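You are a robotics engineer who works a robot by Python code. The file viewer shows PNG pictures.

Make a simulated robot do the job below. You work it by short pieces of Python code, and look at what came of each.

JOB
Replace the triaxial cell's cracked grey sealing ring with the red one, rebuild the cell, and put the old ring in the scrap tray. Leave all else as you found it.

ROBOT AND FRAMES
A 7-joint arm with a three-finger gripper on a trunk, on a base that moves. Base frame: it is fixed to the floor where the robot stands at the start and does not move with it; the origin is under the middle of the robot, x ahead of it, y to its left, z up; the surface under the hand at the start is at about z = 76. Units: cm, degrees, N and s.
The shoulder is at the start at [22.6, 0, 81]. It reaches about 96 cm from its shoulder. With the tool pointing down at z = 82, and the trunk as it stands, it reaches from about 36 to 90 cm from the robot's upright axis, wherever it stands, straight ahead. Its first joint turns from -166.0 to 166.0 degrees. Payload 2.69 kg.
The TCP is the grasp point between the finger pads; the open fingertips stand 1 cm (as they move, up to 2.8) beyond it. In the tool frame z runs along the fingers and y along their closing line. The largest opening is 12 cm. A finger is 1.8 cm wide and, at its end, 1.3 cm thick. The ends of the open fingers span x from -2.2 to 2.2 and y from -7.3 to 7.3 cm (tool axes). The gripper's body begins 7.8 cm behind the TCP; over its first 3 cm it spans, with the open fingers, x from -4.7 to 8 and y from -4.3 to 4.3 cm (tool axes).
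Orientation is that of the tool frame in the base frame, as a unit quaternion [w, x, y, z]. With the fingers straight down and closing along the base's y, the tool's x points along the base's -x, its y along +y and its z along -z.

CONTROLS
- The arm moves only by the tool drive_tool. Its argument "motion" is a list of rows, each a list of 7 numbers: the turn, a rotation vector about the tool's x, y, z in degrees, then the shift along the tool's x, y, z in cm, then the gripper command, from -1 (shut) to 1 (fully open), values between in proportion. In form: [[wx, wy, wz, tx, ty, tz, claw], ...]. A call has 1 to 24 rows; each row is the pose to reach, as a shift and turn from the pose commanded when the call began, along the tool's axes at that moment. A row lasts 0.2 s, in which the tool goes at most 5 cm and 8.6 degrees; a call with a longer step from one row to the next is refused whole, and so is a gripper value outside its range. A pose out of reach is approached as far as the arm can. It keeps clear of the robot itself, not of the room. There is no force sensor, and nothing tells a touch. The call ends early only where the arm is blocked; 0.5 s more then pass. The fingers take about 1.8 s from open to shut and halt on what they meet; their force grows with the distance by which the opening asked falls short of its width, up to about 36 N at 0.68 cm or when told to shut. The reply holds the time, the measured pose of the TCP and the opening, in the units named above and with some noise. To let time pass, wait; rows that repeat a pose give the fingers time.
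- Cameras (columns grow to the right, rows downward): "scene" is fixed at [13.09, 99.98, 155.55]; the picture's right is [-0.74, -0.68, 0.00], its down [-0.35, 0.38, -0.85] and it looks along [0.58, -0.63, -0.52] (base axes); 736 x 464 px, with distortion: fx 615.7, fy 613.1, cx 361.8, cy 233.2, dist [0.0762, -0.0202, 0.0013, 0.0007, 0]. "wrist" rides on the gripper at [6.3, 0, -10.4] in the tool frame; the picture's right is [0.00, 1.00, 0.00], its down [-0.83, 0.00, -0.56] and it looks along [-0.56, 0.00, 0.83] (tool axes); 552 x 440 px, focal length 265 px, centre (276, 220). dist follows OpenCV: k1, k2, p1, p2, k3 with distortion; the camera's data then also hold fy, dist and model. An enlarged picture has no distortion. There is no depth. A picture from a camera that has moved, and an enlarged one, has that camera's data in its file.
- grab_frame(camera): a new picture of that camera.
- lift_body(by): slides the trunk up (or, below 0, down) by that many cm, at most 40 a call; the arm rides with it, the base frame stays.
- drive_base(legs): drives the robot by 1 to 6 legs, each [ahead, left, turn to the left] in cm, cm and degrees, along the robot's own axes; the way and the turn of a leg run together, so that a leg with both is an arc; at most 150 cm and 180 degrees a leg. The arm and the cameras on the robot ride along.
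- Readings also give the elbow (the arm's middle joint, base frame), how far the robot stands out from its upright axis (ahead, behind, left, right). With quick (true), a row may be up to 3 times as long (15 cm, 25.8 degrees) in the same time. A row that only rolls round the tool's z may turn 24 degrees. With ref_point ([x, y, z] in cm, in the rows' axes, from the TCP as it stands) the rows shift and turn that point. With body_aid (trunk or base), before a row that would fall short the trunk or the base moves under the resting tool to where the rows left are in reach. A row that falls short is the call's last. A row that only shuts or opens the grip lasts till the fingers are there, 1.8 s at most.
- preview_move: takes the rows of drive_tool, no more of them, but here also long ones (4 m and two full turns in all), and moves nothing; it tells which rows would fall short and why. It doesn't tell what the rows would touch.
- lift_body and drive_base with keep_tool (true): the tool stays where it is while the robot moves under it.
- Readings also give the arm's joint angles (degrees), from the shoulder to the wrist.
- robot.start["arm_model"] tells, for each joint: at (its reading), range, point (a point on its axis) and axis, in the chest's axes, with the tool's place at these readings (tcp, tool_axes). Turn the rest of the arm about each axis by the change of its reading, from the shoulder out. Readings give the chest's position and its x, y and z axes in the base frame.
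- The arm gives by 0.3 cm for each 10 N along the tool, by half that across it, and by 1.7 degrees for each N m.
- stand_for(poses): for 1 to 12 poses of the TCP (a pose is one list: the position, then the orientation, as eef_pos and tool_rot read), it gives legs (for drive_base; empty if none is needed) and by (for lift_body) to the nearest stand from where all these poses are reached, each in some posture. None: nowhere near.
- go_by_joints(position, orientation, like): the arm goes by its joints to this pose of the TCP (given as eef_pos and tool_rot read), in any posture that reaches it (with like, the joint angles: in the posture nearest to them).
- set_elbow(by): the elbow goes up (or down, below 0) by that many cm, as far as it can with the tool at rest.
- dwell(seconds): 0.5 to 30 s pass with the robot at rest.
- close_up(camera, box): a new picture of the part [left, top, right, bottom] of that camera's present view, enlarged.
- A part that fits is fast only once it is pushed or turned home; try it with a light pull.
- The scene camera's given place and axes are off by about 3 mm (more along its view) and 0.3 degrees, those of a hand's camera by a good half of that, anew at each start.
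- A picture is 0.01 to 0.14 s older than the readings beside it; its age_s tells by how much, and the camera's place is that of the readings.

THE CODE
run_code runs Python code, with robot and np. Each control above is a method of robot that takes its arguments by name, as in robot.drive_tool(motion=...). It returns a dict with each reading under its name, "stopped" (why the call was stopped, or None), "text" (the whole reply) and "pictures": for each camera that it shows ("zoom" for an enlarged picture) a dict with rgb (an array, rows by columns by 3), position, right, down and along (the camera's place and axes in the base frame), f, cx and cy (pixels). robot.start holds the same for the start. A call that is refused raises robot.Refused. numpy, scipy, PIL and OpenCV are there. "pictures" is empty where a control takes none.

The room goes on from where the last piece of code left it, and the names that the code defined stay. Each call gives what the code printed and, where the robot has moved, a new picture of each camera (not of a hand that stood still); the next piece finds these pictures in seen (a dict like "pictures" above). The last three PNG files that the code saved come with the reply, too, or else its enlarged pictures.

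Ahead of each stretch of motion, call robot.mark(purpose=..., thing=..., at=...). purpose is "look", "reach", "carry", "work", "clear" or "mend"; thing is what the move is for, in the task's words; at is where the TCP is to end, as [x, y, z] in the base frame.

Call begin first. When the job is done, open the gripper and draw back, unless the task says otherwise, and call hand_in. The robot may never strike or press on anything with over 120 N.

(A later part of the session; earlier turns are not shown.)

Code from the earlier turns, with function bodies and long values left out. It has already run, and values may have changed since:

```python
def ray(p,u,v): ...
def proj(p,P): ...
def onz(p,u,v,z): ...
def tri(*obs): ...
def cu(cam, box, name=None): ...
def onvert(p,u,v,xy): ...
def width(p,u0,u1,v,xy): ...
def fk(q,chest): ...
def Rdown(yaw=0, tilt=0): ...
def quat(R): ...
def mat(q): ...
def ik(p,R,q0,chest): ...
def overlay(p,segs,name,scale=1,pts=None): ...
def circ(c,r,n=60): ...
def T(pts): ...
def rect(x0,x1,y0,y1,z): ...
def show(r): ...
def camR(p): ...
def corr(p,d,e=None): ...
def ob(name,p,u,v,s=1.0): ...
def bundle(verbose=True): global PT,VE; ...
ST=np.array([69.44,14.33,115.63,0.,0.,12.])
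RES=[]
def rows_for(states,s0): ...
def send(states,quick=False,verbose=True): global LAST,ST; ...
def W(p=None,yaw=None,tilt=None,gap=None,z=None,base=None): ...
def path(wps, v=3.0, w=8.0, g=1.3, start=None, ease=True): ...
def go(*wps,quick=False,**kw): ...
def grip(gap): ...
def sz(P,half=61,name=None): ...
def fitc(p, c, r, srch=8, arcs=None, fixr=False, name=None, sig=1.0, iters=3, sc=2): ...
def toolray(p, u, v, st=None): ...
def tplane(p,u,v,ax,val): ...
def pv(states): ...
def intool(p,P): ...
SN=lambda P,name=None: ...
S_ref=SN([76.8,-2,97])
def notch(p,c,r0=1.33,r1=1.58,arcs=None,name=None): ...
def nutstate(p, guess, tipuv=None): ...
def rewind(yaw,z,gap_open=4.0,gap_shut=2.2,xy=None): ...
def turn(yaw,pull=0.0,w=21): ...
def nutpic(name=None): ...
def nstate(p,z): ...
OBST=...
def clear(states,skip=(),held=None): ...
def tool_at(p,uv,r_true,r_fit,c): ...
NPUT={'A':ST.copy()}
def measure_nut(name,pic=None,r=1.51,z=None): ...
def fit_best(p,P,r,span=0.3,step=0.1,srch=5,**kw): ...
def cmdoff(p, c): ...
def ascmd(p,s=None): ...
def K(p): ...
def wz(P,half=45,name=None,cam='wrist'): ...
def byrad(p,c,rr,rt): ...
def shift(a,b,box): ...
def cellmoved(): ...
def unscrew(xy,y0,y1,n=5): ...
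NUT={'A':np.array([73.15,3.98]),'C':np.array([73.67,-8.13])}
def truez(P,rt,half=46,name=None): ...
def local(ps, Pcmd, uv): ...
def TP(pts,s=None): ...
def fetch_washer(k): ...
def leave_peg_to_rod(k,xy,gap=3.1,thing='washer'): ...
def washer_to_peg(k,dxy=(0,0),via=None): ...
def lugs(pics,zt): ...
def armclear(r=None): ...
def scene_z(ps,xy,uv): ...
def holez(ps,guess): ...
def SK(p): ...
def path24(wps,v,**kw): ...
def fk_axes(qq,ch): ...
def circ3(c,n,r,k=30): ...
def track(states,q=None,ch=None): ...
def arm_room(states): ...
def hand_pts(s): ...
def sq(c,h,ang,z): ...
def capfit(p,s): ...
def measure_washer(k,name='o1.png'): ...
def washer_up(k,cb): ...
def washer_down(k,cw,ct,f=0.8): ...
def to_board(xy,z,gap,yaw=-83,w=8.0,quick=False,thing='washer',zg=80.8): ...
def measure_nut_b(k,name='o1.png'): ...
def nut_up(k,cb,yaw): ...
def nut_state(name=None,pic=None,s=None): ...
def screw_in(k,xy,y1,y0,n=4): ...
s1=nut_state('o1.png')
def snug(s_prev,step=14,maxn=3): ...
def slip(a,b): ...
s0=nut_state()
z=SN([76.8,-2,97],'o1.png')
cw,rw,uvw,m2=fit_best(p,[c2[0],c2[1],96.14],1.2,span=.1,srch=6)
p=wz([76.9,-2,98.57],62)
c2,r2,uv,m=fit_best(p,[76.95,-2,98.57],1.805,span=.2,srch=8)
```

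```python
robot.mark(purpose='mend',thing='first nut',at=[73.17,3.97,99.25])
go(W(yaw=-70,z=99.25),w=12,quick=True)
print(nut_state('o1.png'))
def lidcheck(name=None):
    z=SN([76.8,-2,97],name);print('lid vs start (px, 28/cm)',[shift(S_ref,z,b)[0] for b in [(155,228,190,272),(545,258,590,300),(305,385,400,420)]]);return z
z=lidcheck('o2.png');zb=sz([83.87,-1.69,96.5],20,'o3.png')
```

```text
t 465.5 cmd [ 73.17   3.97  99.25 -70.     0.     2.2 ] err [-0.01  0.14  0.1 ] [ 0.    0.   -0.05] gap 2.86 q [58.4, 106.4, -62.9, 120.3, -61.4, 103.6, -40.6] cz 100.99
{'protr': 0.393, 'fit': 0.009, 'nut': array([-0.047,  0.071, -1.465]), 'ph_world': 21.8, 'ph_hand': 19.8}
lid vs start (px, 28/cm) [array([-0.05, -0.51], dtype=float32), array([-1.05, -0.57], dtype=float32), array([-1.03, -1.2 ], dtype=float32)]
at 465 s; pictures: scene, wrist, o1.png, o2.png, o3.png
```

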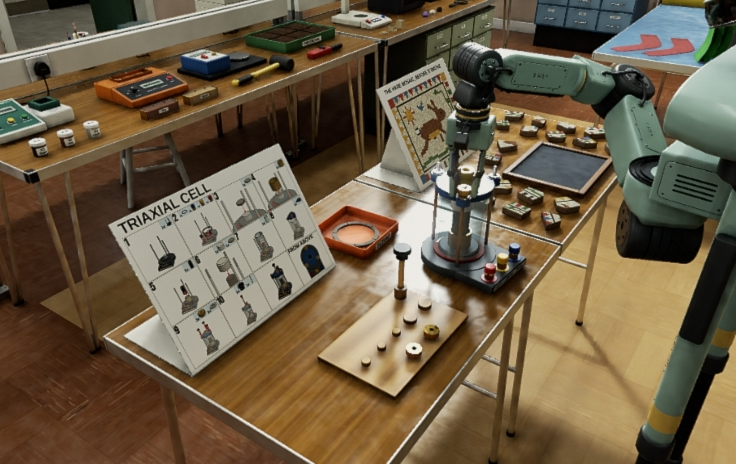

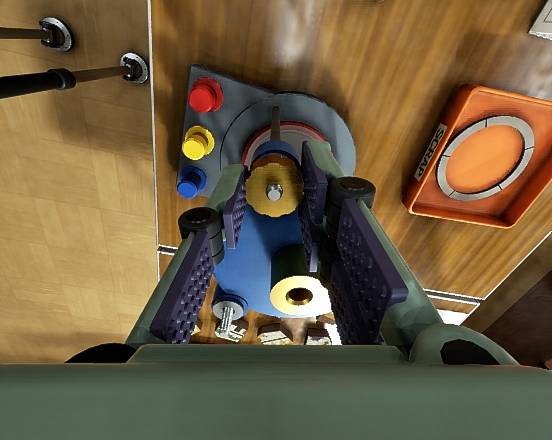

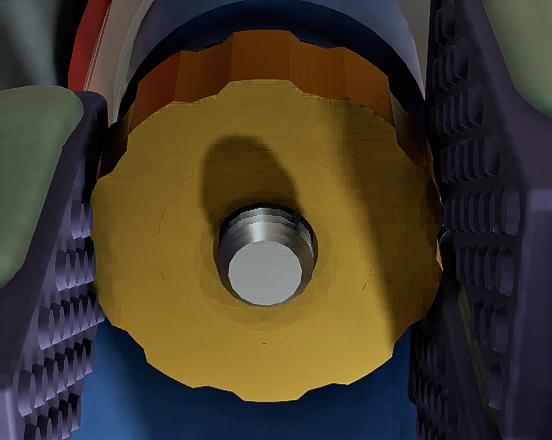

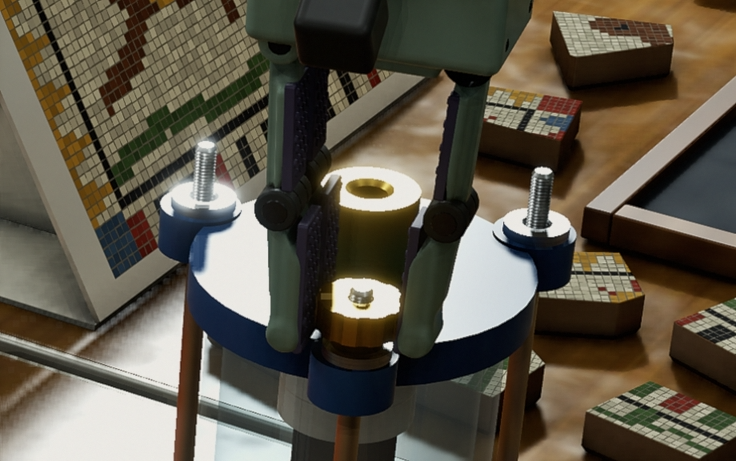

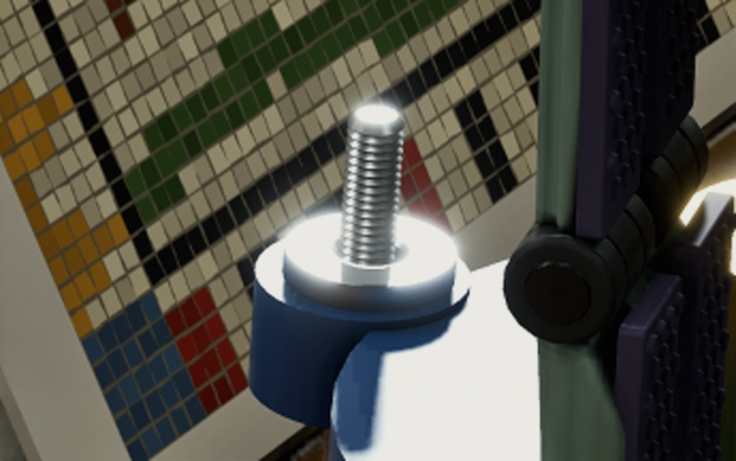

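```python
robot.mark(purpose='clear',thing='first nut',at=[73.17,3.97,103]);grip(4.2)
OBST['nutA']=(73.15,3.98,1.55,93,97.85);OBST.pop('nutC_b')
to_board(NPUT['C'][:2],82.6,4.2,thing='second nut',zg=80.0);cb,m=measure_nut_b('C',None);assert m<.007 and abs(cb[2]-78.55)<.2
cb[2]=(cb[2]+78.55)/2
cn,ct=nut_up('C',cb,36)
```

```text
t 466.0 cmd [ 73.17   3.97  99.25 -70.     0.     4.2 ] err [-0.1   0.07  0.02] [0.  0.  0.2] gap 4.15 q [58.3, 106.4, -62.8, 120.4, -61.4, 103.6, -40.6] cz 100.99
13 {'nutB_b': 3.45} ({}, array([ 23., 116., -93., 130., -71.,  71.,   6.]))
t 469.0 cmd [ 64.34  24.66  82.6  -83.     0.     4.2 ] err [-0.08  0.1   0.08] [ 0.    0.   -0.03] gap 4.15 q [23.3, 103.4, -87.5, 130.0, -78.1, 83.3, 9.3] cz 101.21
nut [64.342 24.666 78.54 ] 1.511 0.0029 [64.341 24.674 78.557]
t 470.1 cmd [ 64.34  24.67  79.96 -83.     0.     3.9 ] err [0.02 0.02 0.17] [ 0.    0.   -0.03] gap 3.96 q [22.9, 101.8, -91.3, 130.7, -81.8, 81.4, 10.0] cz 101.21
t 471.3 cmd [ 64.34  24.67  79.96 -83.     0.     2.2 ] err [0.11 0.24 0.09] [ 0.    0.   -0.03] gap 2.84 q [22.8, 101.8, -91.3, 130.6, -81.8, 81.4, 10.0] cz 101.21
23 {'rodA': 3.19, 'nutB_b': 3.18, 'lid': 3.1, 'bush': 2.27, 'lugC': 2.5, 'nutA': 3.37} ({'rodA': 4.7, 'rodC': 4.0, 'nutA': 4.8}, array([  71.,  100.,  -57.,  116.,  -65.,  114., -162.]))
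t 476.3 cmd [ 73.67  -8.13 101.75  36.     0.     2.2 ] err [-0.07 -0.13  0.03] [0.22 0.07 0.  ] gap 2.84 q [73.7, 104.6, -59.4, 115.5, -62.1, 109.5, -165.3] cz 100.91
nut in hand [ 73.664  -8.178 100.34 ] 1.508 0.0045 [ 73.669  -8.175 100.329]
washer [73.634 -8.126 96.14 ] 1.2000006202685443 0.0030418573283607087
from rod A [73.622 -8.175] 0.295 0.0032
from rod B [73.59  -8.113] 0.3 0.0037
at 476 s; pictures: scene, wrist, o1.png, o2.png
```

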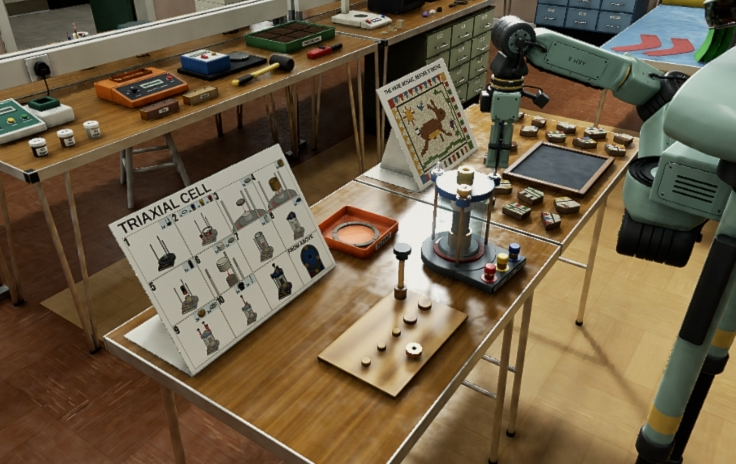

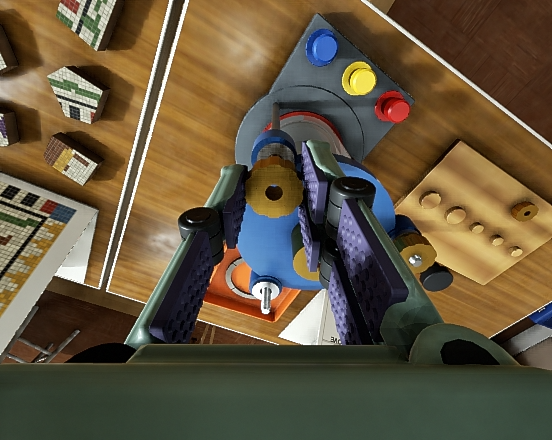

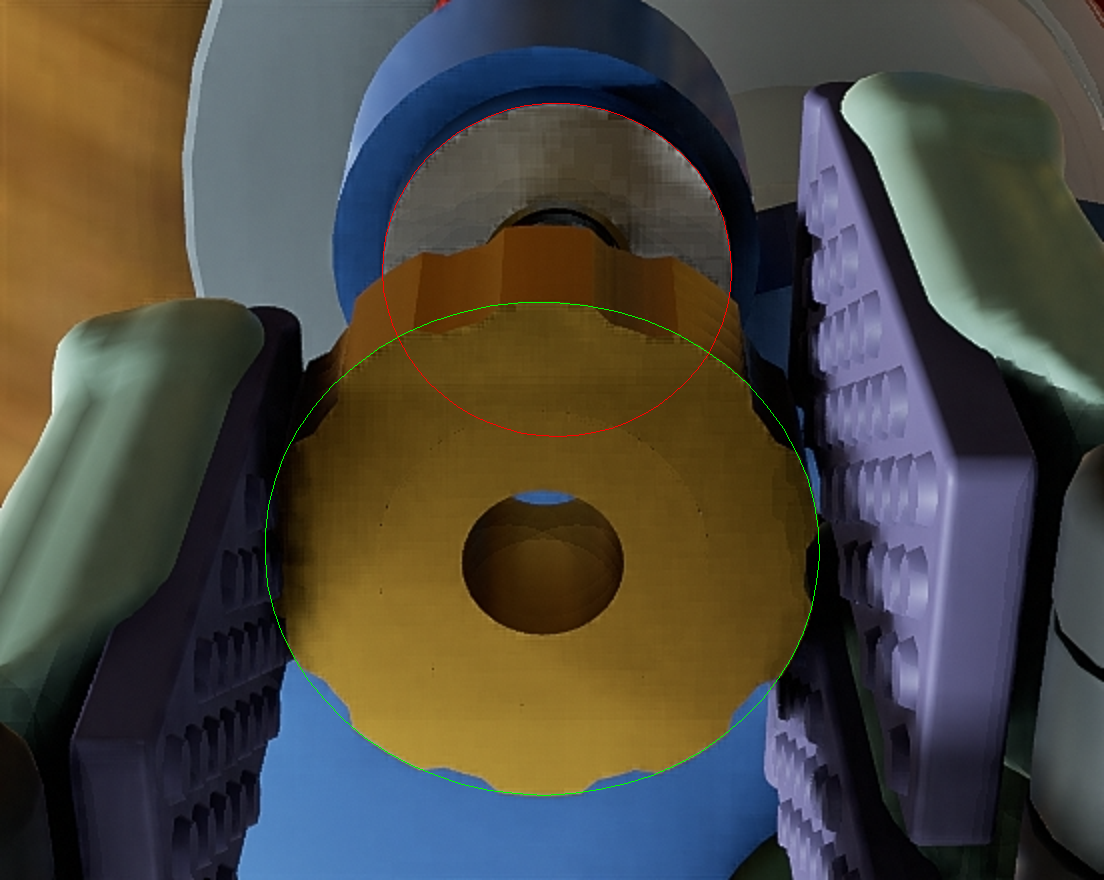

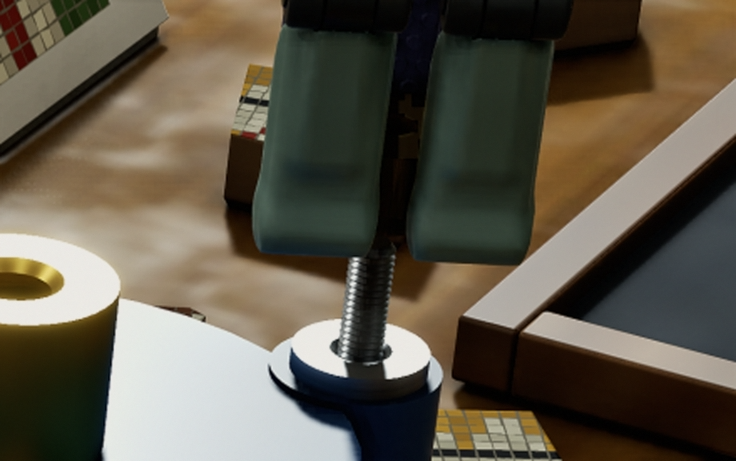

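```python
def nut_down(xy):
    r=go(W([*xy,101.35]),W([*xy,100.7]),v=[.4,.4]);assert r['eef_pos'][2]-ST[2]<.32
    r=go(W([*xy,99.6]),v=.5);st=nut_state('o1.png');print(st);assert abs(st['protr']+.1)<.05
    return st
st0=nut_down(np.array([73.63,-8.10]))
robot.mark(purpose='work',thing='second nut',at=[73.66,-8.13,99.2])
st=screw_in('C',[73.66,-8.13],36,-294)
rewind(-160,99.24);go(W(yaw=-283,z=99.19),w=14,quick=True);print(nut_state('o1.png'));z=lidcheck('o2.png');cellmoved()
```

```text
t 477.5 cmd [ 73.63  -8.1  100.7   36.     0.     2.2 ] err [ 0.   -0.07  0.14] [ 0.14 -0.07  0.  ] gap 2.84 q [73.9, 103.7, -60.1, 116.9, -62.9, 108.7, -164.8] cz 100.89
t 478.5 cmd [73.63 -8.1  99.6  36.    0.    2.2 ] err [-0.01 -0.04  0.27] [ 0.14 -0.07  0.  ] gap 2.84 q [74.0, 102.8, -61.1, 117.8, -64.0, 108.1, -164.6] cz 100.9
{'protr': -0.111, 'fit': 0.009, 'nut': array([ 0.007, -0.035, -1.439]), 'ph_world': 17.4, 'ph_hand': 17.4}
t 482.6 cmd [  73.63   -8.1    99.47 -294.      0.      2.2 ] err [ 0.07 -0.13  0.22] [ 0.06 -0.1  -0.34] gap 2.84 q [79.9, 114.3, -67.1, 117.8, -57.7, 96.9, 159.2] cz 100.86
0 {'protr': 0.008, 'fit': 0.006, 'nut': array([ 0.028, -0.017, -1.454]), 'ph_world': 11.9, 'ph_hand': 17.9}
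t 487.5 cmd [73.66 -8.13 99.59 36.    0.    2.2 ] err [ 0.04 -0.15  0.15] [ 0.04 -0.11  0.  ] gap 2.84 q [74.9, 104.3, -61.9, 117.9, -63.4, 106.6, -165.4] cz 100.87
t 491.5 cmd [  73.66   -8.13   99.46 -294.      0.      2.2 ] err [-0.02  0.01  0.26] [ 0.    0.   -0.24] gap 2.84 q [79.7, 113.9, -67.2, 118.1, -58.2, 97.0, 159.5] cz 100.96
1 {'protr': 0.123, 'fit': 0.009, 'nut': array([-0.001,  0.018, -1.48 ]), 'ph_world': 4.9, 'ph_hand': 10.9}
t 496.3 cmd [73.66 -8.13 99.48 36.    0.    2.2 ] err [-0.03 -0.01  0.19] [ 0.14 -0.07  0.11] gap 2.91 q [74.9, 103.9, -62.1, 118.2, -63.7, 106.5, -165.4] cz 100.97
t 500.3 cmd [  73.66   -8.13   99.34 -294.      0.      2.2 ] err [-0.01 -0.01  0.09] [ 0.1   0.06 -0.24] gap 2.91 q [79.7, 113.8, -67.2, 118.0, -58.2, 97.1, 159.4] cz 100.83
2 {'protr': 0.237, 'fit': 0.008, 'nut': array([-0.025,  0.023, -1.422]), 'ph_world': 34.6, 'ph_hand': 4.6}
t 505.4 cmd [73.66 -8.13 99.36 36.    0.    2.2 ] err [0.01 0.   0.09] [ 0.14 -0.07 -0.11] gap 2.91 q [74.5, 103.3, -61.9, 118.1, -63.9, 107.0, -164.9] cz 101.0
t 509.4 cmd [  73.66   -8.13   99.23 -294.      0.      2.2 ] err [0.18 0.04 0.11] [ 0.16 -0.03 -0.08] gap 2.91 q [79.6, 113.4, -67.2, 118.1, -58.4, 97.1, 159.5] cz 100.82
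3 {'protr': 0.36, 'fit': 0.01, 'nut': array([-0.055, -0.035, -1.454]), 'ph_world': 28.8, 'ph_hand': 34.8}
t 512.7 cmd [  73.66   -8.13   99.24 -160.      0.      2.2 ] err [0.   0.04 0.07] [-0.04  0.23 -0.08] gap 2.91 q [76.4, 106.8, -63.9, 118.3, -62.0, 103.6, 29.3] cz 100.94
t 515.3 cmd [  73.66   -8.13   99.19 -283.      0.      2.2 ] err [ 0.05 -0.07  0.09] [ 0.05 -0.25 -0.07] gap 2.91 q [80.0, 114.0, -67.4, 118.3, -58.1, 96.4, 148.2] cz 100.9
{'protr': 0.399, 'fit': 0.01, 'nut': array([-0.012, -0.024, -1.466]), 'ph_world': 15.8, 'ph_hand': 10.8}
lid vs start (px, 28/cm) [array([ 0.3 , -0.66], dtype=float32), array([-0.67, -0.44], dtype=float32), array([-0.78, -1.44], dtype=float32)]
cell shift px (24/cm) (array([0.13, 0.09], dtype=float32), 0.998) (array([ 0.28, -0.2 ], dtype=float32), 0.996)
at 515 s; pictures: scene, wrist, o1.png, o2.png
```

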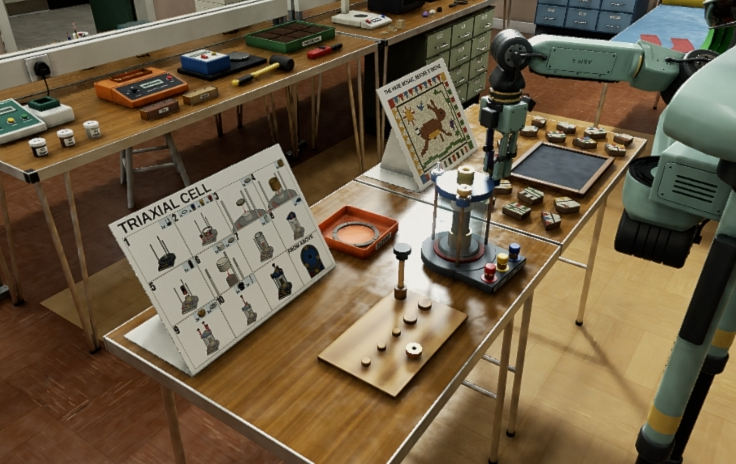

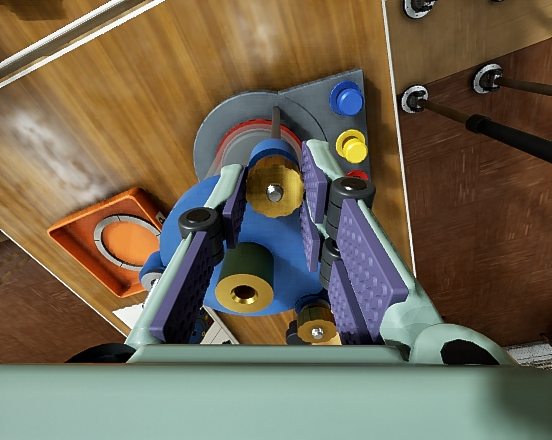

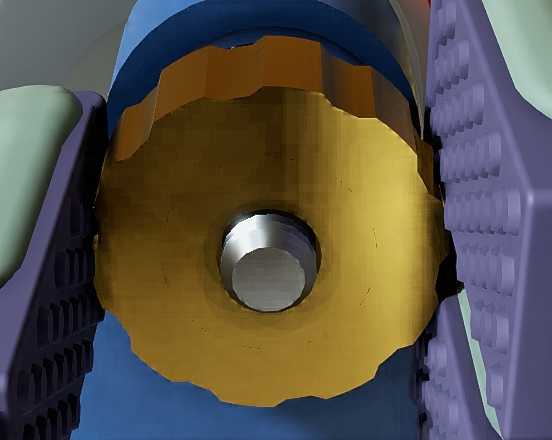

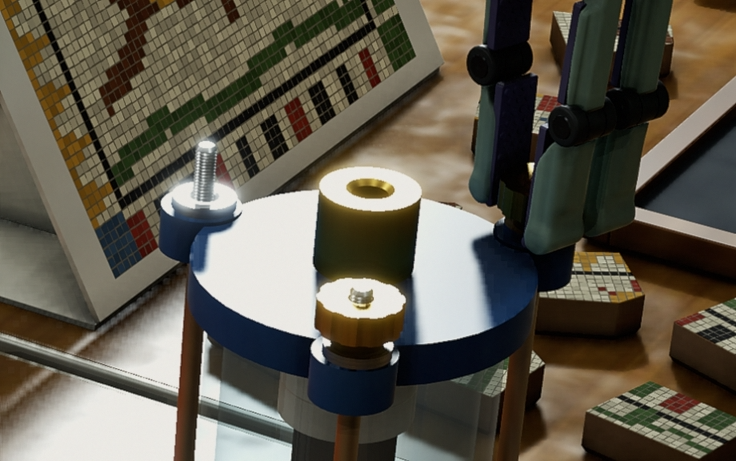

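```python
robot.mark(purpose='clear',thing='second nut',at=[73.66,-8.13,103]);grip(4.2)
OBST['nutC']=(73.66,-8.15,1.55,93,97.85);OBST.pop('nutB_b')
to_board(NPUT['B'][:2],82.6,4.2,thing='third nut',zg=80.0,w=15,quick=True);cb,m=measure_nut_b('B',None);assert m<.007 and abs(cb[2]-78.55)<.2
cb[2]=(cb[2]+78.55)/2
cn,ct=nut_up('B',cb,32)
```

```text
t 515.8 cmd [  73.66   -8.13   99.19 -283.      0.      4.2 ] err [ 0.04 -0.09  0.08] [ 0.3  -0.2  -0.24] gap 4.13 q [80.0, 114.0, -67.5, 118.3, -58.1, 96.4, 148.3] cz 100.91
23 {'rodA': 2.55, 'rodC': 3.92, 'bush': 2.21, 'nutA': 2.95, 'nutC': 3.5} ({'rodA': -1.8, 'rodB': 4.7, 'rodC': -0.5, 'lid': -2.3, 'bush': -3.6, 'lugA': -0.1, 'lugB': 4.0, 'lugC': -0.8, 'nutA': -1.7, 'nutC': -1.4}, array([ 10.,  88., -80., 122., -87.,  99.,  15.]))
t 520.8 cmd [ 63.56  31.11  82.6  -83.     0.     4.2 ] err [-0.02 -0.02  0.  ] [-0.15 -0.17 -0.03] gap 4.13 q [11.3, 94.8, -84.2, 122.3, -82.9, 92.5, 14.5] cz 100.92
nut [63.521 31.14  78.54 ] 1.506 0.0031 [63.522 31.129 78.514]
t 522.0 cmd [ 63.52  31.13  79.94 -83.     0.     3.9 ] err [-0.08  0.05  0.14] [-0.15 -0.17 -0.03] gap 3.9 q [11.2, 93.2, -87.5, 122.9, -86.0, 90.6, 14.8] cz 100.92
t 523.0 cmd [ 63.52  31.13  79.94 -83.     0.     2.2 ] err [-0.09  0.04  0.14] [-0.24 -0.1  -0.03] gap 2.89 q [11.2, 93.2, -87.5, 122.9, -86.0, 90.6, 14.8] cz 100.92
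22 {'lid': 3.1, 'bush': 2.24, 'lugB': 2.5} ({'rodA': 0.3, 'rodC': 0.2, 'lid': 0.8, 'bush': -1.7, 'lugA': 2.3, 'lugC': 1.0, 'nutA': 0.7, 'nutC': -0.4}, array([  52.,  102.,  -64.,   98.,  -73.,  114., -159.]))
t 527.8 cmd [ 83.96  -1.67 101.75  32.     0.     2.2 ] err [-0.09 -0.03  0.  ] [-0.14  0.08 -0.31] gap 2.89 q [54.8, 108.2, -68.8, 98.3, -68.0, 107.3, -161.5] cz 100.96
nut in hand [ 83.959  -1.638 100.34 ] 1.506 0.0033 [ 83.968  -1.632 100.319]
washer [83.907 -1.742 96.14 ] 1.2000011235397057 0.0001310403630456758
from rod A [83.912 -1.699] 0.298 0.0016
at 528 s; pictures: scene, wrist, o1.png, o2.png
```

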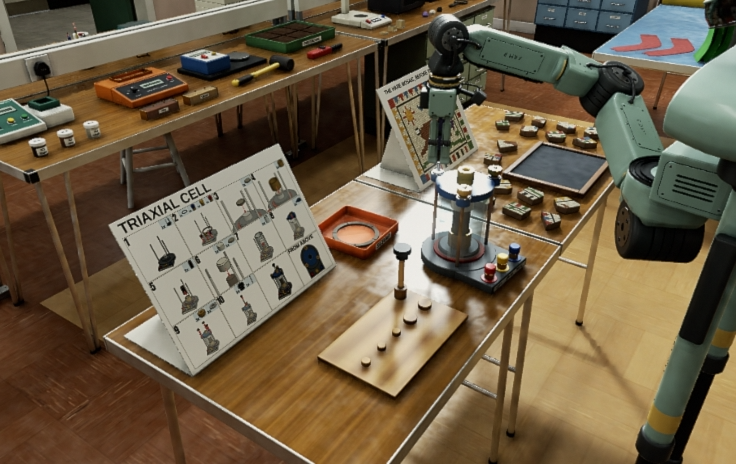

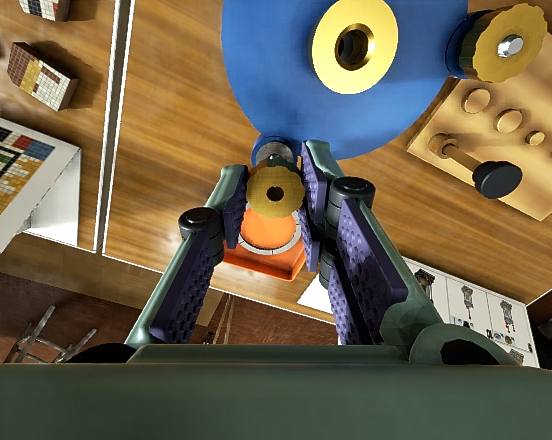

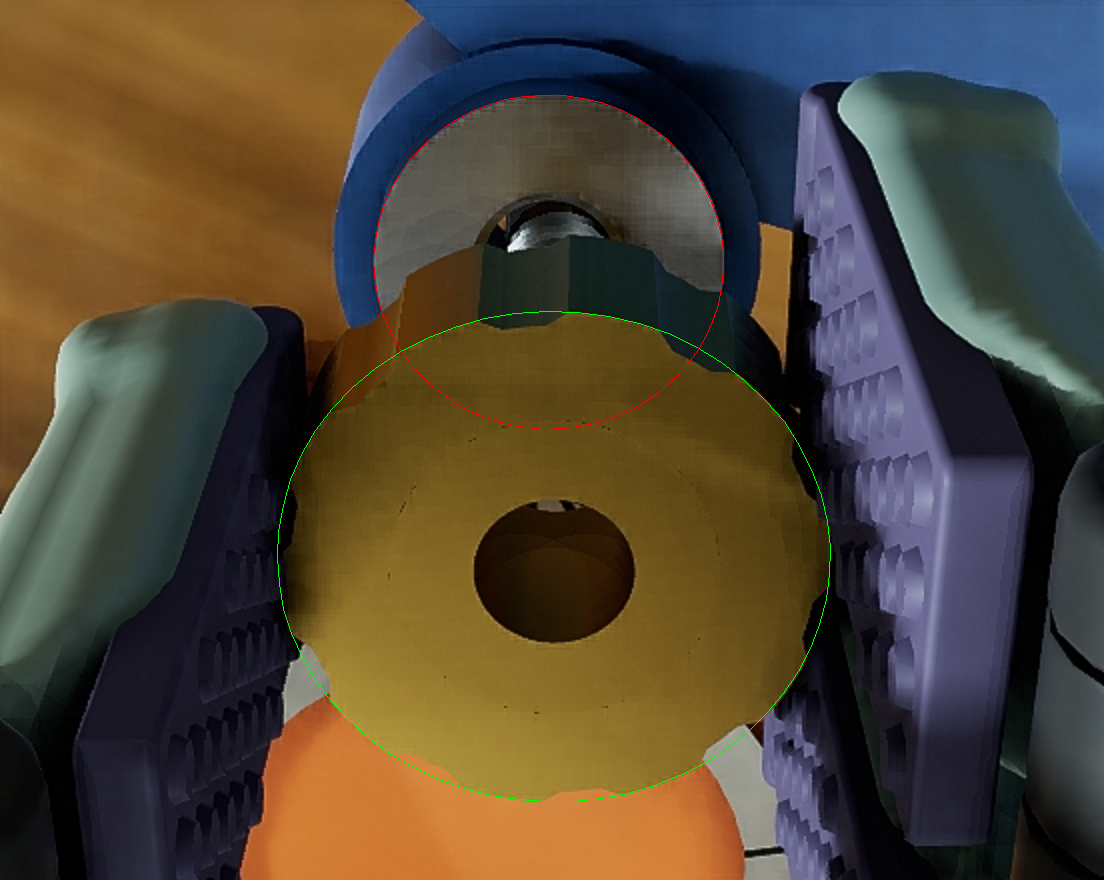

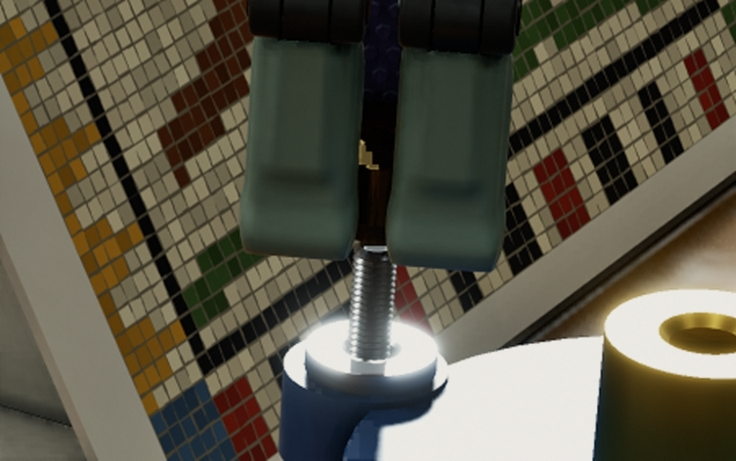

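```python
for x in RES[-5:-1]:
    qq=np.array(x[4]);ch=np.array(x[5]);pts,ax=fk_axes(qq,ch)
    # elbow housing as a cylinder r 4.6, half length 4.8; links as boxes' bounding tubes
    H=np.vstack([circ3(pts[3]+s_*ax[3],ax[3],rr,40) for s_ in (-4.8,-4,0) for rr in (4.6,3,1.5)])
    F=np.vstack([circ3(c_,ax[4],3.9,24) for c_ in np.vstack([np.linspace(pts[5]-4*ax[4],pts[4],20),np.linspace(pts[4],pts[3],8)])])
    out={}
    for nm,P in (('housing',H),('forearm',F)):
        for n in ('bush','rodA','rodC','nutA','nutC','lid'):
            x_,y_,r_,z0,z1=OBST[n];dr=np.hypot(P[:,0]-x_,P[:,1]-y_)-r_;dz=P[:,2]-z1
            out[nm+'-'+n]=round(float(np.where((dr>0)&(dz>0),np.hypot(dr,dz),np.maximum(dr,dz)).min()),1)
    print(x[0][:4],'elbow',pts[3].round(1),{k:v for k,v in out.items() if v<3},x[1])
cellmoved();z=lidcheck('o1.png')
```

```text
[  73.66   -8.13   99.19 -283.  ] elbow [ 46.4 -31.3 116.8] {} [ 0.04 -0.09  0.08]
[ 63.558  31.113  82.6   -83.   ] elbow [ 73.4  -3.7 104.3] {'housing-bush': 1.1, 'housing-rodA': 2.8, 'housing-rodC': 0.9, 'housing-nutA': 2.3, 'housing-nutC': 1.2, 'forearm-bush': 2.2, 'forearm-rodA': 2.7} [-0.018 -0.023  0.   ]
[ 63.522  31.129  79.942 -83.   ] elbow [ 73.5  -3.6 103.1] {'housing-bush': -0.1, 'housing-rodA': 2.5, 'housing-rodC': -0.1, 'housing-nutA': 1.4, 'housing-nutC': 0.2, 'housing-lid': 2.5, 'forearm-bush': 1.1, 'forearm-rodA': 1.2, 'forearm-nutA': 1.5} [-0.082  0.051  0.138]
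[ 63.522  31.129  79.942 -83.   ] elbow [ 73.5  -3.6 103.1] {'housing-bush': -0.1, 'housing-rodA': 2.5, 'housing-rodC': -0.1, 'housing-nutA': 1.4, 'housing-nutC': 0.2, 'housing-lid': 2.5, 'forearm-bush': 1.1, 'forearm-rodA': 1.2, 'forearm-nutA': 1.5} [-0.092  0.041  0.138]
cell shift px (24/cm) (array([0.12, 0.07], dtype=float32), 0.998) (array([ 0.27, -0.22], dtype=float32), 0.996)
lid vs start (px, 28/cm) [array([ 0.31, -0.64], dtype=float32), array([-0.64, -0.45], dtype=float32), array([-0.74, -1.45], dtype=float32)]
at 528 s; pictures: o1.png
```

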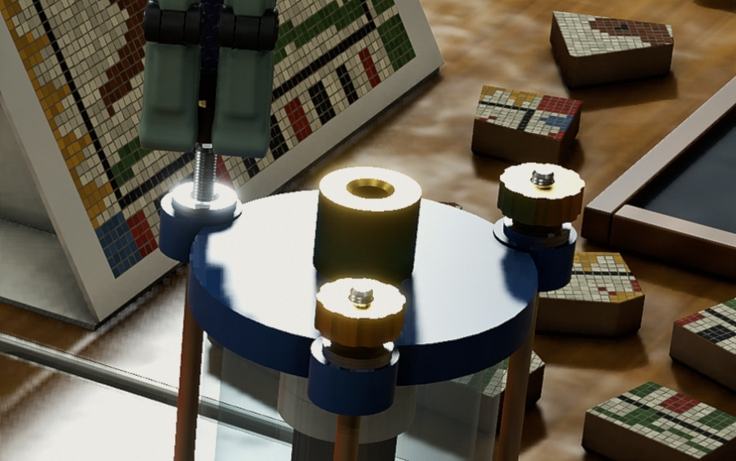

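```python
st0=nut_down(np.array([83.91,-1.73]))
robot.mark(purpose='work',thing='third nut',at=[83.95,-1.68,99.2])
st=screw_in('B',[83.95,-1.68],32,-298)
rewind(-60,99.24);s0=nut_state();go(W(yaw=-183,z=99.19),w=14,quick=True);sB=nut_state('o1.png');print(s0,sB);z=lidcheck('o2.png');cellmoved()
```

```text
t 529.2 cmd [ 83.91  -1.73 100.7   32.     0.     2.2 ] err [ 0.11  0.   -0.12] [-0.14  0.08 -0.31] gap 2.89 q [55.2, 107.3, -69.4, 99.6, -68.7, 106.5, -161.1] cz 100.97
t 530.1 cmd [83.91 -1.73 99.6  32.    0.    2.2 ] err [-0.04  0.06  0.27] [-0.14  0.08 -0.31] gap 2.89 q [55.4, 106.5, -70.0, 100.6, -69.4, 105.7, -160.8] cz 100.97
{'protr': -0.108, 'fit': 0.009, 'nut': array([ 0.002,  0.035, -1.424]), 'ph_world': 1.9, 'ph_hand': 5.9}
t 534.1 cmd [  83.91   -1.73   99.47 -298.      0.      2.2 ] err [0.02 0.08 0.22] [-0.14 -0.22 -0.25] gap 2.89 q [58.8, 117.9, -78.6, 100.5, -60.5, 95.0, 163.9] cz 100.79
0 {'protr': 0.009, 'fit': 0.009, 'nut': array([-0.013,  0.038, -1.432]), 'ph_world': 32.3, 'ph_hand': 6.3}
t 538.9 cmd [83.95 -1.68 99.59 32.    0.    2.2 ] err [0.03 0.06 0.12] [ 0.14 -0.08  0.27] gap 2.89 q [54.7, 104.5, -68.6, 100.4, -70.9, 107.5, -160.7] cz 100.88
t 542.9 cmd [  83.95   -1.68   99.46 -298.      0.      2.2 ] err [0.03 0.07 0.05] [ 0.37 -0.18  0.01] gap 2.89 q [58.4, 115.5, -77.0, 100.7, -62.3, 96.6, 164.9] cz 100.9
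1 {'protr': 0.125, 'fit': 0.009, 'nut': array([-0.05 , -0.022, -1.466]), 'ph_world': 27.1, 'ph_hand': 1.1}
t 547.8 cmd [83.95 -1.68 99.48 32.    0.    2.2 ] err [0.07 0.07 0.01] [ 0.14 -0.08 -0.06] gap 2.89 q [55.4, 106.4, -70.1, 100.5, -69.6, 105.5, -161.2] cz 100.95
t 551.8 cmd [  83.95   -1.68   99.34 -298.      0.      2.2 ] err [ 0.12  0.14 -0.07] [-0.04 -0.16 -0.25] gap 2.89 q [58.6, 117.1, -78.2, 100.5, -61.1, 95.4, 164.5] cz 100.92
2 {'protr': 0.237, 'fit': 0.009, 'nut': array([-0.073, -0.079, -1.429]), 'ph_world': 21.5, 'ph_hand': 31.5}
t 556.6 cmd [83.95 -1.68 99.36 32.    0.    2.2 ] err [ 0.05 -0.02  0.06] [ 0.08  0.14 -0.06] gap 2.83 q [54.7, 104.3, -68.9, 100.7, -71.0, 107.4, -160.4] cz 101.14
t 560.6 cmd [  83.95   -1.68   99.23 -298.      0.      2.2 ] err [-0.06  0.02  0.08] [0.  0.  0.1] gap 2.83 q [58.7, 118.0, -79.1, 100.5, -60.3, 94.6, 163.7] cz 100.85
3 {'protr': 0.35, 'fit': 0.008, 'nut': array([-0.015, -0.023, -1.465]), 'ph_world': 14.8, 'ph_hand': 24.8}
t 564.8 cmd [ 83.95  -1.68  99.24 -60.     0.     2.2 ] err [-0.05 -0.13  0.07] [0.06 0.1  0.1 ] gap 2.88 q [55.7, 106.7, -70.8, 100.9, -69.3, 104.8, -69.3] cz 101.05
t 567.4 cmd [  83.95   -1.68   99.19 -183.      0.      2.2 ] err [-0.06  0.1   0.07] [0.12 0.11 0.36] gap 2.88 q [58.0, 114.0, -76.3, 101.0, -63.5, 97.8, 50.4] cz 100.97
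{'protr': 0.349, 'fit': 0.007, 'nut': array([-0.004,  0.068, -1.405]), 'ph_world': 14.0, 'ph_hand': 2.0} {'protr': 0.395, 'fit': 0.009, 'nut': array([ 0.054, -0.034, -1.412]), 'ph_world': 35.1, 'ph_hand': 2.1}
lid vs start (px, 28/cm) [array([ 0.3 , -0.61], dtype=float32), array([-0.76, -0.47], dtype=float32), array([-0.81, -1.49], dtype=float32)]
cell shift px (24/cm) (array([0.09, 0.09], dtype=float32), 0.998) (array([ 0.29, -0.22], dtype=float32), 0.996)
at 567 s; pictures: scene, wrist, o1.png, o2.png
```

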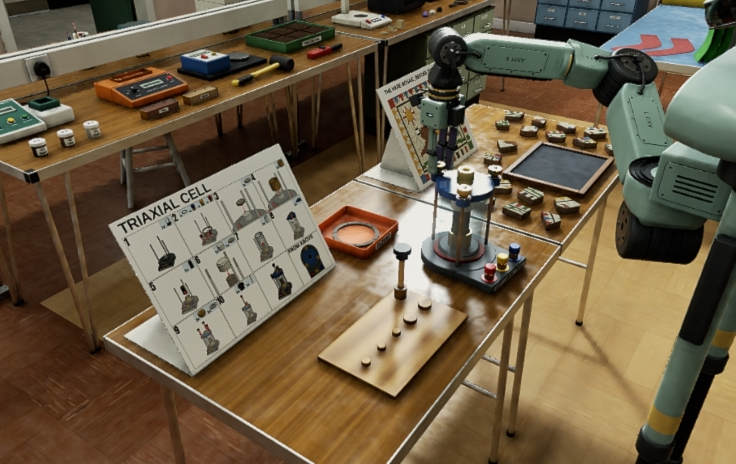

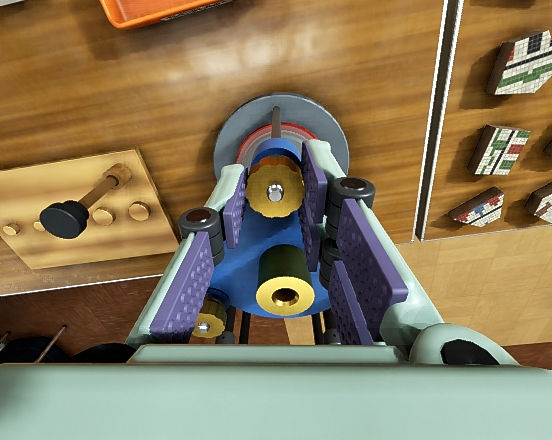

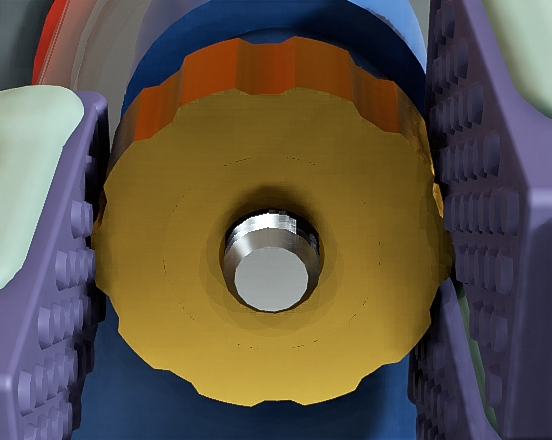

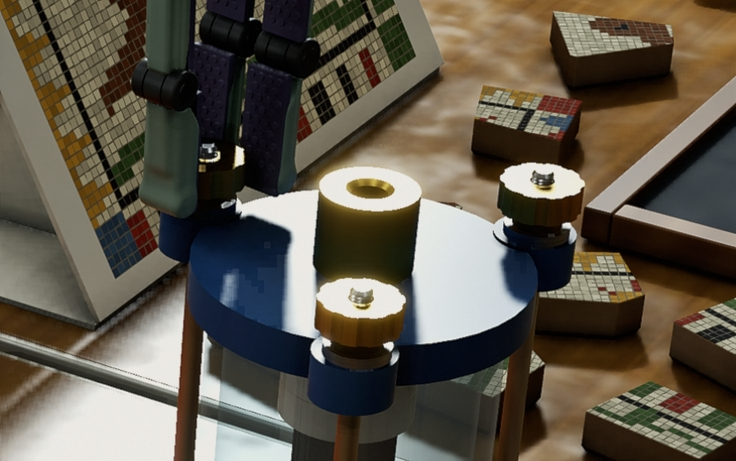

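```python
import inspect
OBST['nutB']=(83.95,-1.7,1.55,93,97.85)
robot.mark(purpose='work',thing='third tie-rod nut (snug it)',at=[83.95,-1.68,99.19])
r=go(W(yaw=ST[3]-28),w=7)
s=nut_state('o1.png');print(s,'slip',slip(sB,s));cellmoved();lidcheck('o2.png');sB1=s
```

```text
t 568.9 cmd [  83.95   -1.68   99.19 -211.      0.      2.2 ] err [ 0.05 -0.05  0.13] [ 0.02 -0.36  0.15] gap 2.88 q [58.4, 115.2, -77.1, 101.1, -62.9, 96.5, 78.1] cz 101.0
{'protr': 0.395, 'fit': 0.009, 'nut': array([-0.086,  0.061, -1.391]), 'ph_world': 18.4, 'ph_hand': 13.4} slip 11.3
cell shift px (24/cm) (array([0.1 , 0.08], dtype=float32), 0.998) (array([ 0.29, -0.23], dtype=float32), 0.996)
lid vs start (px, 28/cm) [array([ 0.23, -0.55], dtype=float32), array([-0.8, -0.5], dtype=float32), array([-0.79, -1.5 ], dtype=float32)]
at 569 s; pictures: scene, wrist, o1.png, o2.png
```

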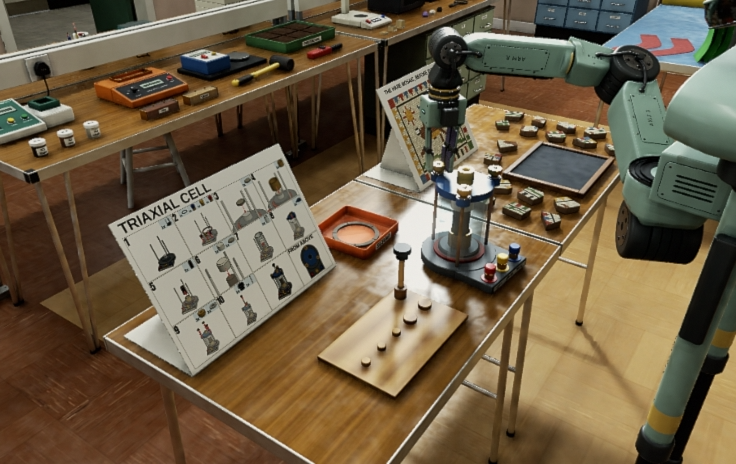

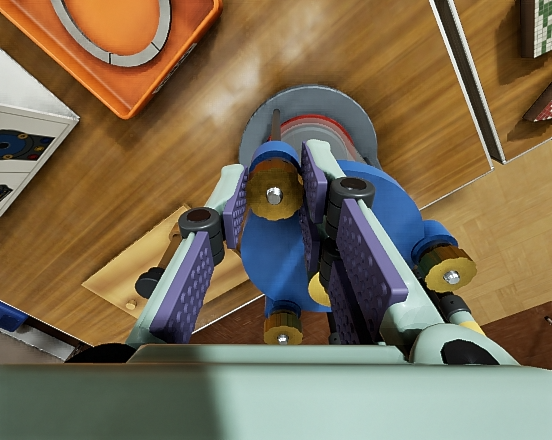

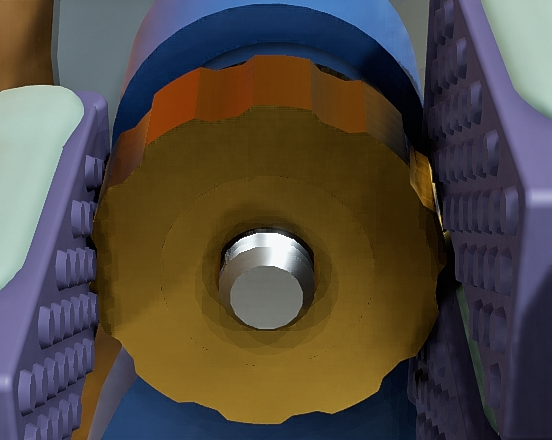

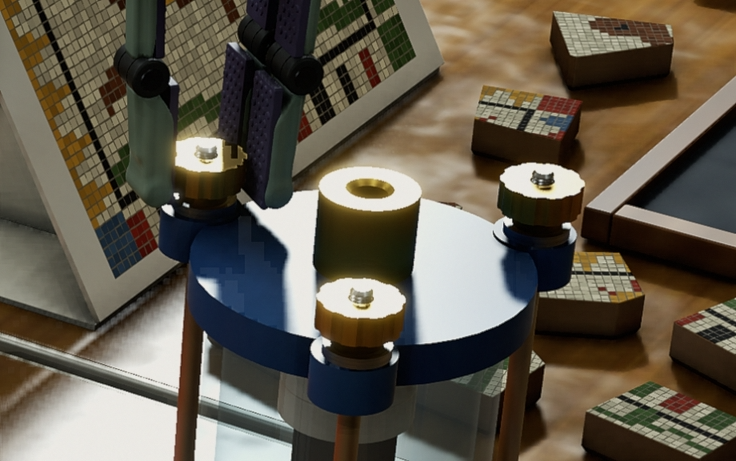

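```python
z=cu('scene',[105,140,345,380],'o1.png')
z=cu('scene',[165,270,265,375],'o2.png')
print(len(RES))
for i,(st,e,er,g,q,ch) in enumerate(RES):
    if g<3.2 and st[2]>98.5 and st[2]<100.5 and (i<40 or i>len(RES)-14): print(i,st.round(2),e.round(2),er.round(2),g)
```

```text
210
10 [  73.1     3.98   99.2  -272.      0.      2.2 ] [0.16 0.02 0.06] [-0.09 -0.24  0.06] 2.87
11 [  73.1     3.98   99.2  -182.      0.      2.2 ] [0.11 0.05 0.09] [ 0.11 -0.    0.17] 2.84
12 [73.1   3.98 99.45 44.    0.    2.2 ] [ 0.16 -0.01 -0.15] [-0.02 -0.26  0.16] 2.84
13 [  73.1     3.98   99.31 -280.      0.      2.2 ] [ 0.13 -0.03 -0.04] [ 0.15 -0.18 -0.23] 2.84
14 [73.1   3.98 99.65 52.    0.    2.2 ] [ 0.12  0.04 -0.22] [-0.21 -0.1  -0.41] 2.84
15 [  73.2     3.99   99.43 -280.      0.      2.2 ] [0.06 0.04 0.08] [-0.01 -0.16 -0.39] 2.89
16 [73.2   3.99 99.8  52.    0.    2.2 ] [-0.02  0.05 -0.21] [-0.11 -0.31 -0.05] 2.89
17 [  73.15    3.98   99.55 -280.      0.      2.2 ] [-0.01  0.02  0.05] [-0.03 -0.32 -0.14] 2.89
18 [73.15  3.98 99.92 52.    0.    2.2 ] [ 0.06 -0.02 -0.26] [-0.05 -0.15  0.05] 2.89
19 [  73.15    3.98   99.67 -280.      0.      2.2 ] [0.04 0.03 0.  ] [ 0.07 -0.09 -0.55] 2.89
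20 [ 73.15   3.98 100.03  52.     0.     2.2 ] [0.04 0.07 0.05] [0.1  0.05 0.05] 2.89
21 [ 67.99  12.91  98.92 -16.76   0.     2.2 ] [-0.05 -0.05  0.1 ] [-0.23  0.03  0.08] 2.89
27 [  73.67   -8.13   99.2  -295.      0.      2.2 ] [ 0.02 -0.08 -0.01] [-0.13 -0.22 -0.07] 2.86
28 [73.67 -8.13 99.37 37.    0.    2.2 ] [-0.01  0.14  0.06] [ 0.11 -0.33  0.09] 2.86
29 [  73.67   -8.13   99.32 -295.      0.      2.2 ] [-0.03  0.1   0.08] [ 0.03 -0.25 -0.16] 2.86
30 [73.67 -8.13 99.48 37.    0.    2.2 ] [ 0.06 -0.04 -0.02] [-0.07 -0.14  0.2 ] 2.86
31 [  73.67   -8.13   99.43 -295.      0.      2.2 ] [ 0.07 -0.03  0.02] [-0.07 -0.32  0.09] 2.88
32 [73.67 -8.13 99.6  37.    0.    2.2 ] [ 0.01 -0.12 -0.12] [-0.04 -0.25  0.2 ] 2.88
33 [  73.67   -8.13   99.55 -295.      0.      2.2 ] [0.04 0.05 0.01] [-0.23 -0.28 -0.42] 2.88
34 [73.67 -8.13 99.71 37.    0.    2.2 ] [-0.03  0.    0.06] [-0.04 -0.25  0.09] 2.88
35 [  73.67   -8.13   99.66 -295.      0.      2.2 ] [-0.05  0.12  0.11] [ 0.03 -0.25  0.09] 2.88
36 [ 73.67  -8.13 100.03  37.     0.     2.2 ] [ 0.07 -0.07  0.  ] [-0.14  0.07  0.2 ] 2.88
199 [83.91 -1.73 99.6  32.    0.    2.2 ] [-0.04  0.06  0.27] [-0.14  0.08 -0.31] 2.89
200 [  83.91   -1.73   99.47 -298.      0.      2.2 ] [0.02 0.08 0.22] [-0.14 -0.22 -0.25] 2.89
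201 [83.95 -1.68 99.59 32.    0.    2.2 ] [0.03 0.06 0.12] [ 0.14 -0.08  0.27] 2.89
202 [  83.95   -1.68   99.46 -298.      0.      2.2 ] [0.03 0.07 0.05] [ 0.37 -0.18  0.01] 2.89
203 [83.95 -1.68 99.48 32.    0.    2.2 ] [0.07 0.07 0.01] [ 0.14 -0.08 -0.06] 2.89
204 [  83.95   -1.68   99.34 -298.      0.      2.2 ] [ 0.12  0.14 -0.07] [-0.04 -0.16 -0.25] 2.89
205 [83.95 -1.68 99.36 32.    0.    2.2 ] [ 0.05 -0.02  0.06] [ 0.08  0.14 -0.06] 2.83
206 [  83.95   -1.68   99.23 -298.      0.      2.2 ] [-0.06  0.02  0.08] [0.  0.  0.1] 2.83
207 [ 83.95  -1.68  99.24 -60.     0.     2.2 ] [-0.05 -0.13  0.07] [0.06 0.1  0.1 ] 2.88
208 [  83.95   -1.68   99.19 -183.      0.      2.2 ] [-0.06  0.1   0.07] [0.12 0.11 0.36] 2.88
209 [  83.95   -1.68   99.19 -211.      0.      2.2 ] [ 0.05 -0.05  0.13] [ 0.02 -0.36  0.15] 2.88
at 569 s; pictures: o1.png, o2.png
```

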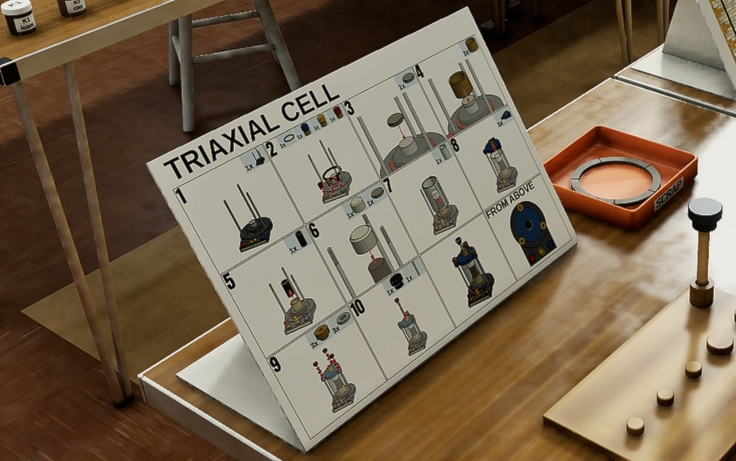

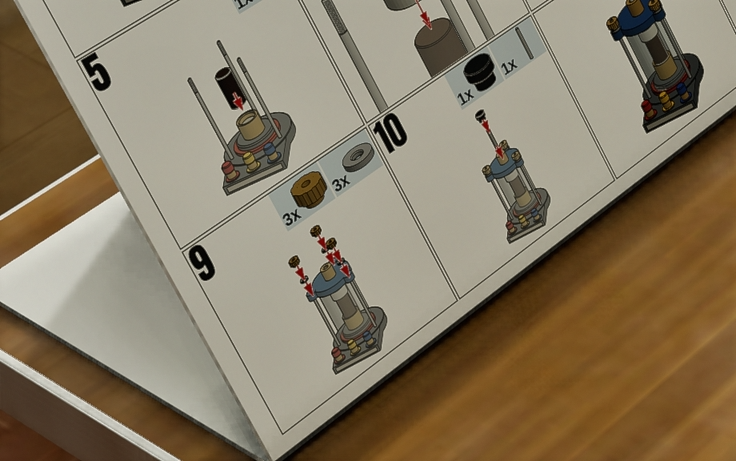

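```python
r=go(W(yaw=ST[3]-14),w=7)
s=nut_state('o1.png');print(s,'slip',slip(sB1,s));cellmoved();lidcheck('o2.png');sB2=s
```

```text
t 569.9 cmd [  83.95   -1.68   99.19 -225.      0.      2.2 ] err [ 0.02 -0.06  0.12] [-0.15 -0.06  0.69] gap 2.82 q [57.9, 113.8, -76.1, 101.0, -64.0, 98.0, 92.1] cz 100.97
{'protr': 0.396, 'fit': 0.01, 'nut': array([-0.046,  0.078, -1.396]), 'ph_world': 7.4, 'ph_hand': 16.4} slip 2.9999999999999982
cell shift px (24/cm) (array([0.11, 0.06], dtype=float32), 0.998) (array([ 0.29, -0.25], dtype=float32), 0.996)
lid vs start (px, 28/cm) [array([ 0.11, -0.5 ], dtype=float32), array([-0.82, -0.49], dtype=float32), array([-0.78, -1.51], dtype=float32)]
at 570 s; pictures: scene, wrist, o1.png, o2.png
```

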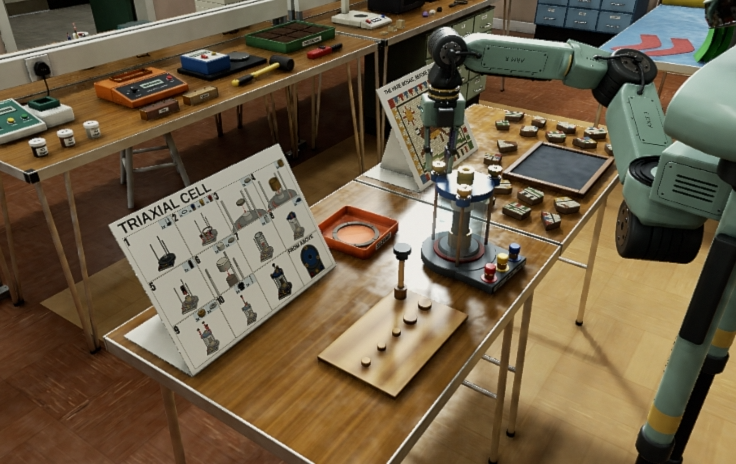

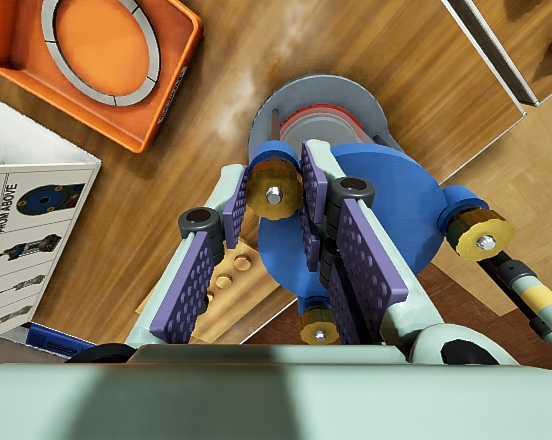

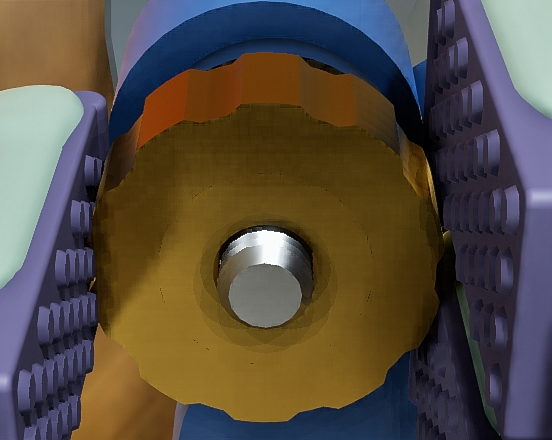

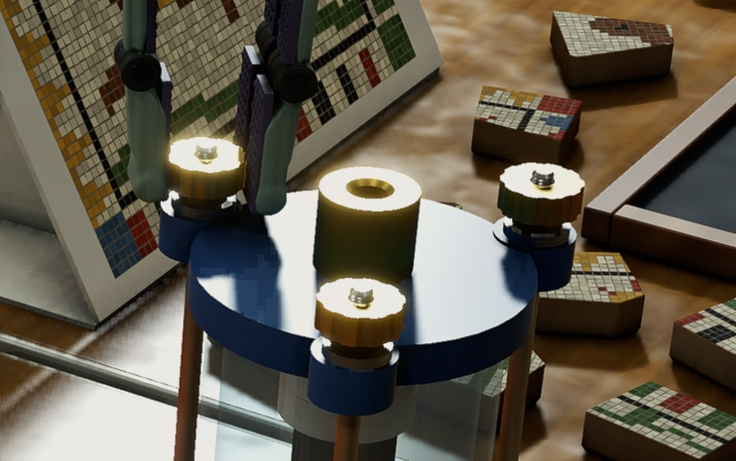

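```python
r=go(W(yaw=ST[3]-16),w=8)
s=nut_state('o1.png');print(s,'slip',slip(sB2,s));cellmoved();lidcheck('o2.png');sB3=s
```

```text
t 571.5 cmd [  83.95   -1.68   99.19 -241.      0.      2.2 ] err [-0.1  -0.04  0.01] [-0.16 -0.04  0.17] gap 2.88 q [57.6, 112.6, -75.2, 101.0, -64.9, 99.2, 109.2] cz 100.99
{'protr': 0.395, 'fit': 0.007, 'nut': array([-0.003,  0.016, -1.407]), 'ph_world': 35.0, 'ph_hand': 24.0} slip 7.600000000000001
cell shift px (24/cm) (array([0.11, 0.08], dtype=float32), 0.998) (array([ 0.28, -0.23], dtype=float32), 0.996)
lid vs start (px, 28/cm) [array([ 0.09, -0.5 ], dtype=float32), array([-0.81, -0.5 ], dtype=float32), array([-0.94, -1.52], dtype=float32)]
at 572 s; pictures: scene, wrist, o1.png, o2.png
```

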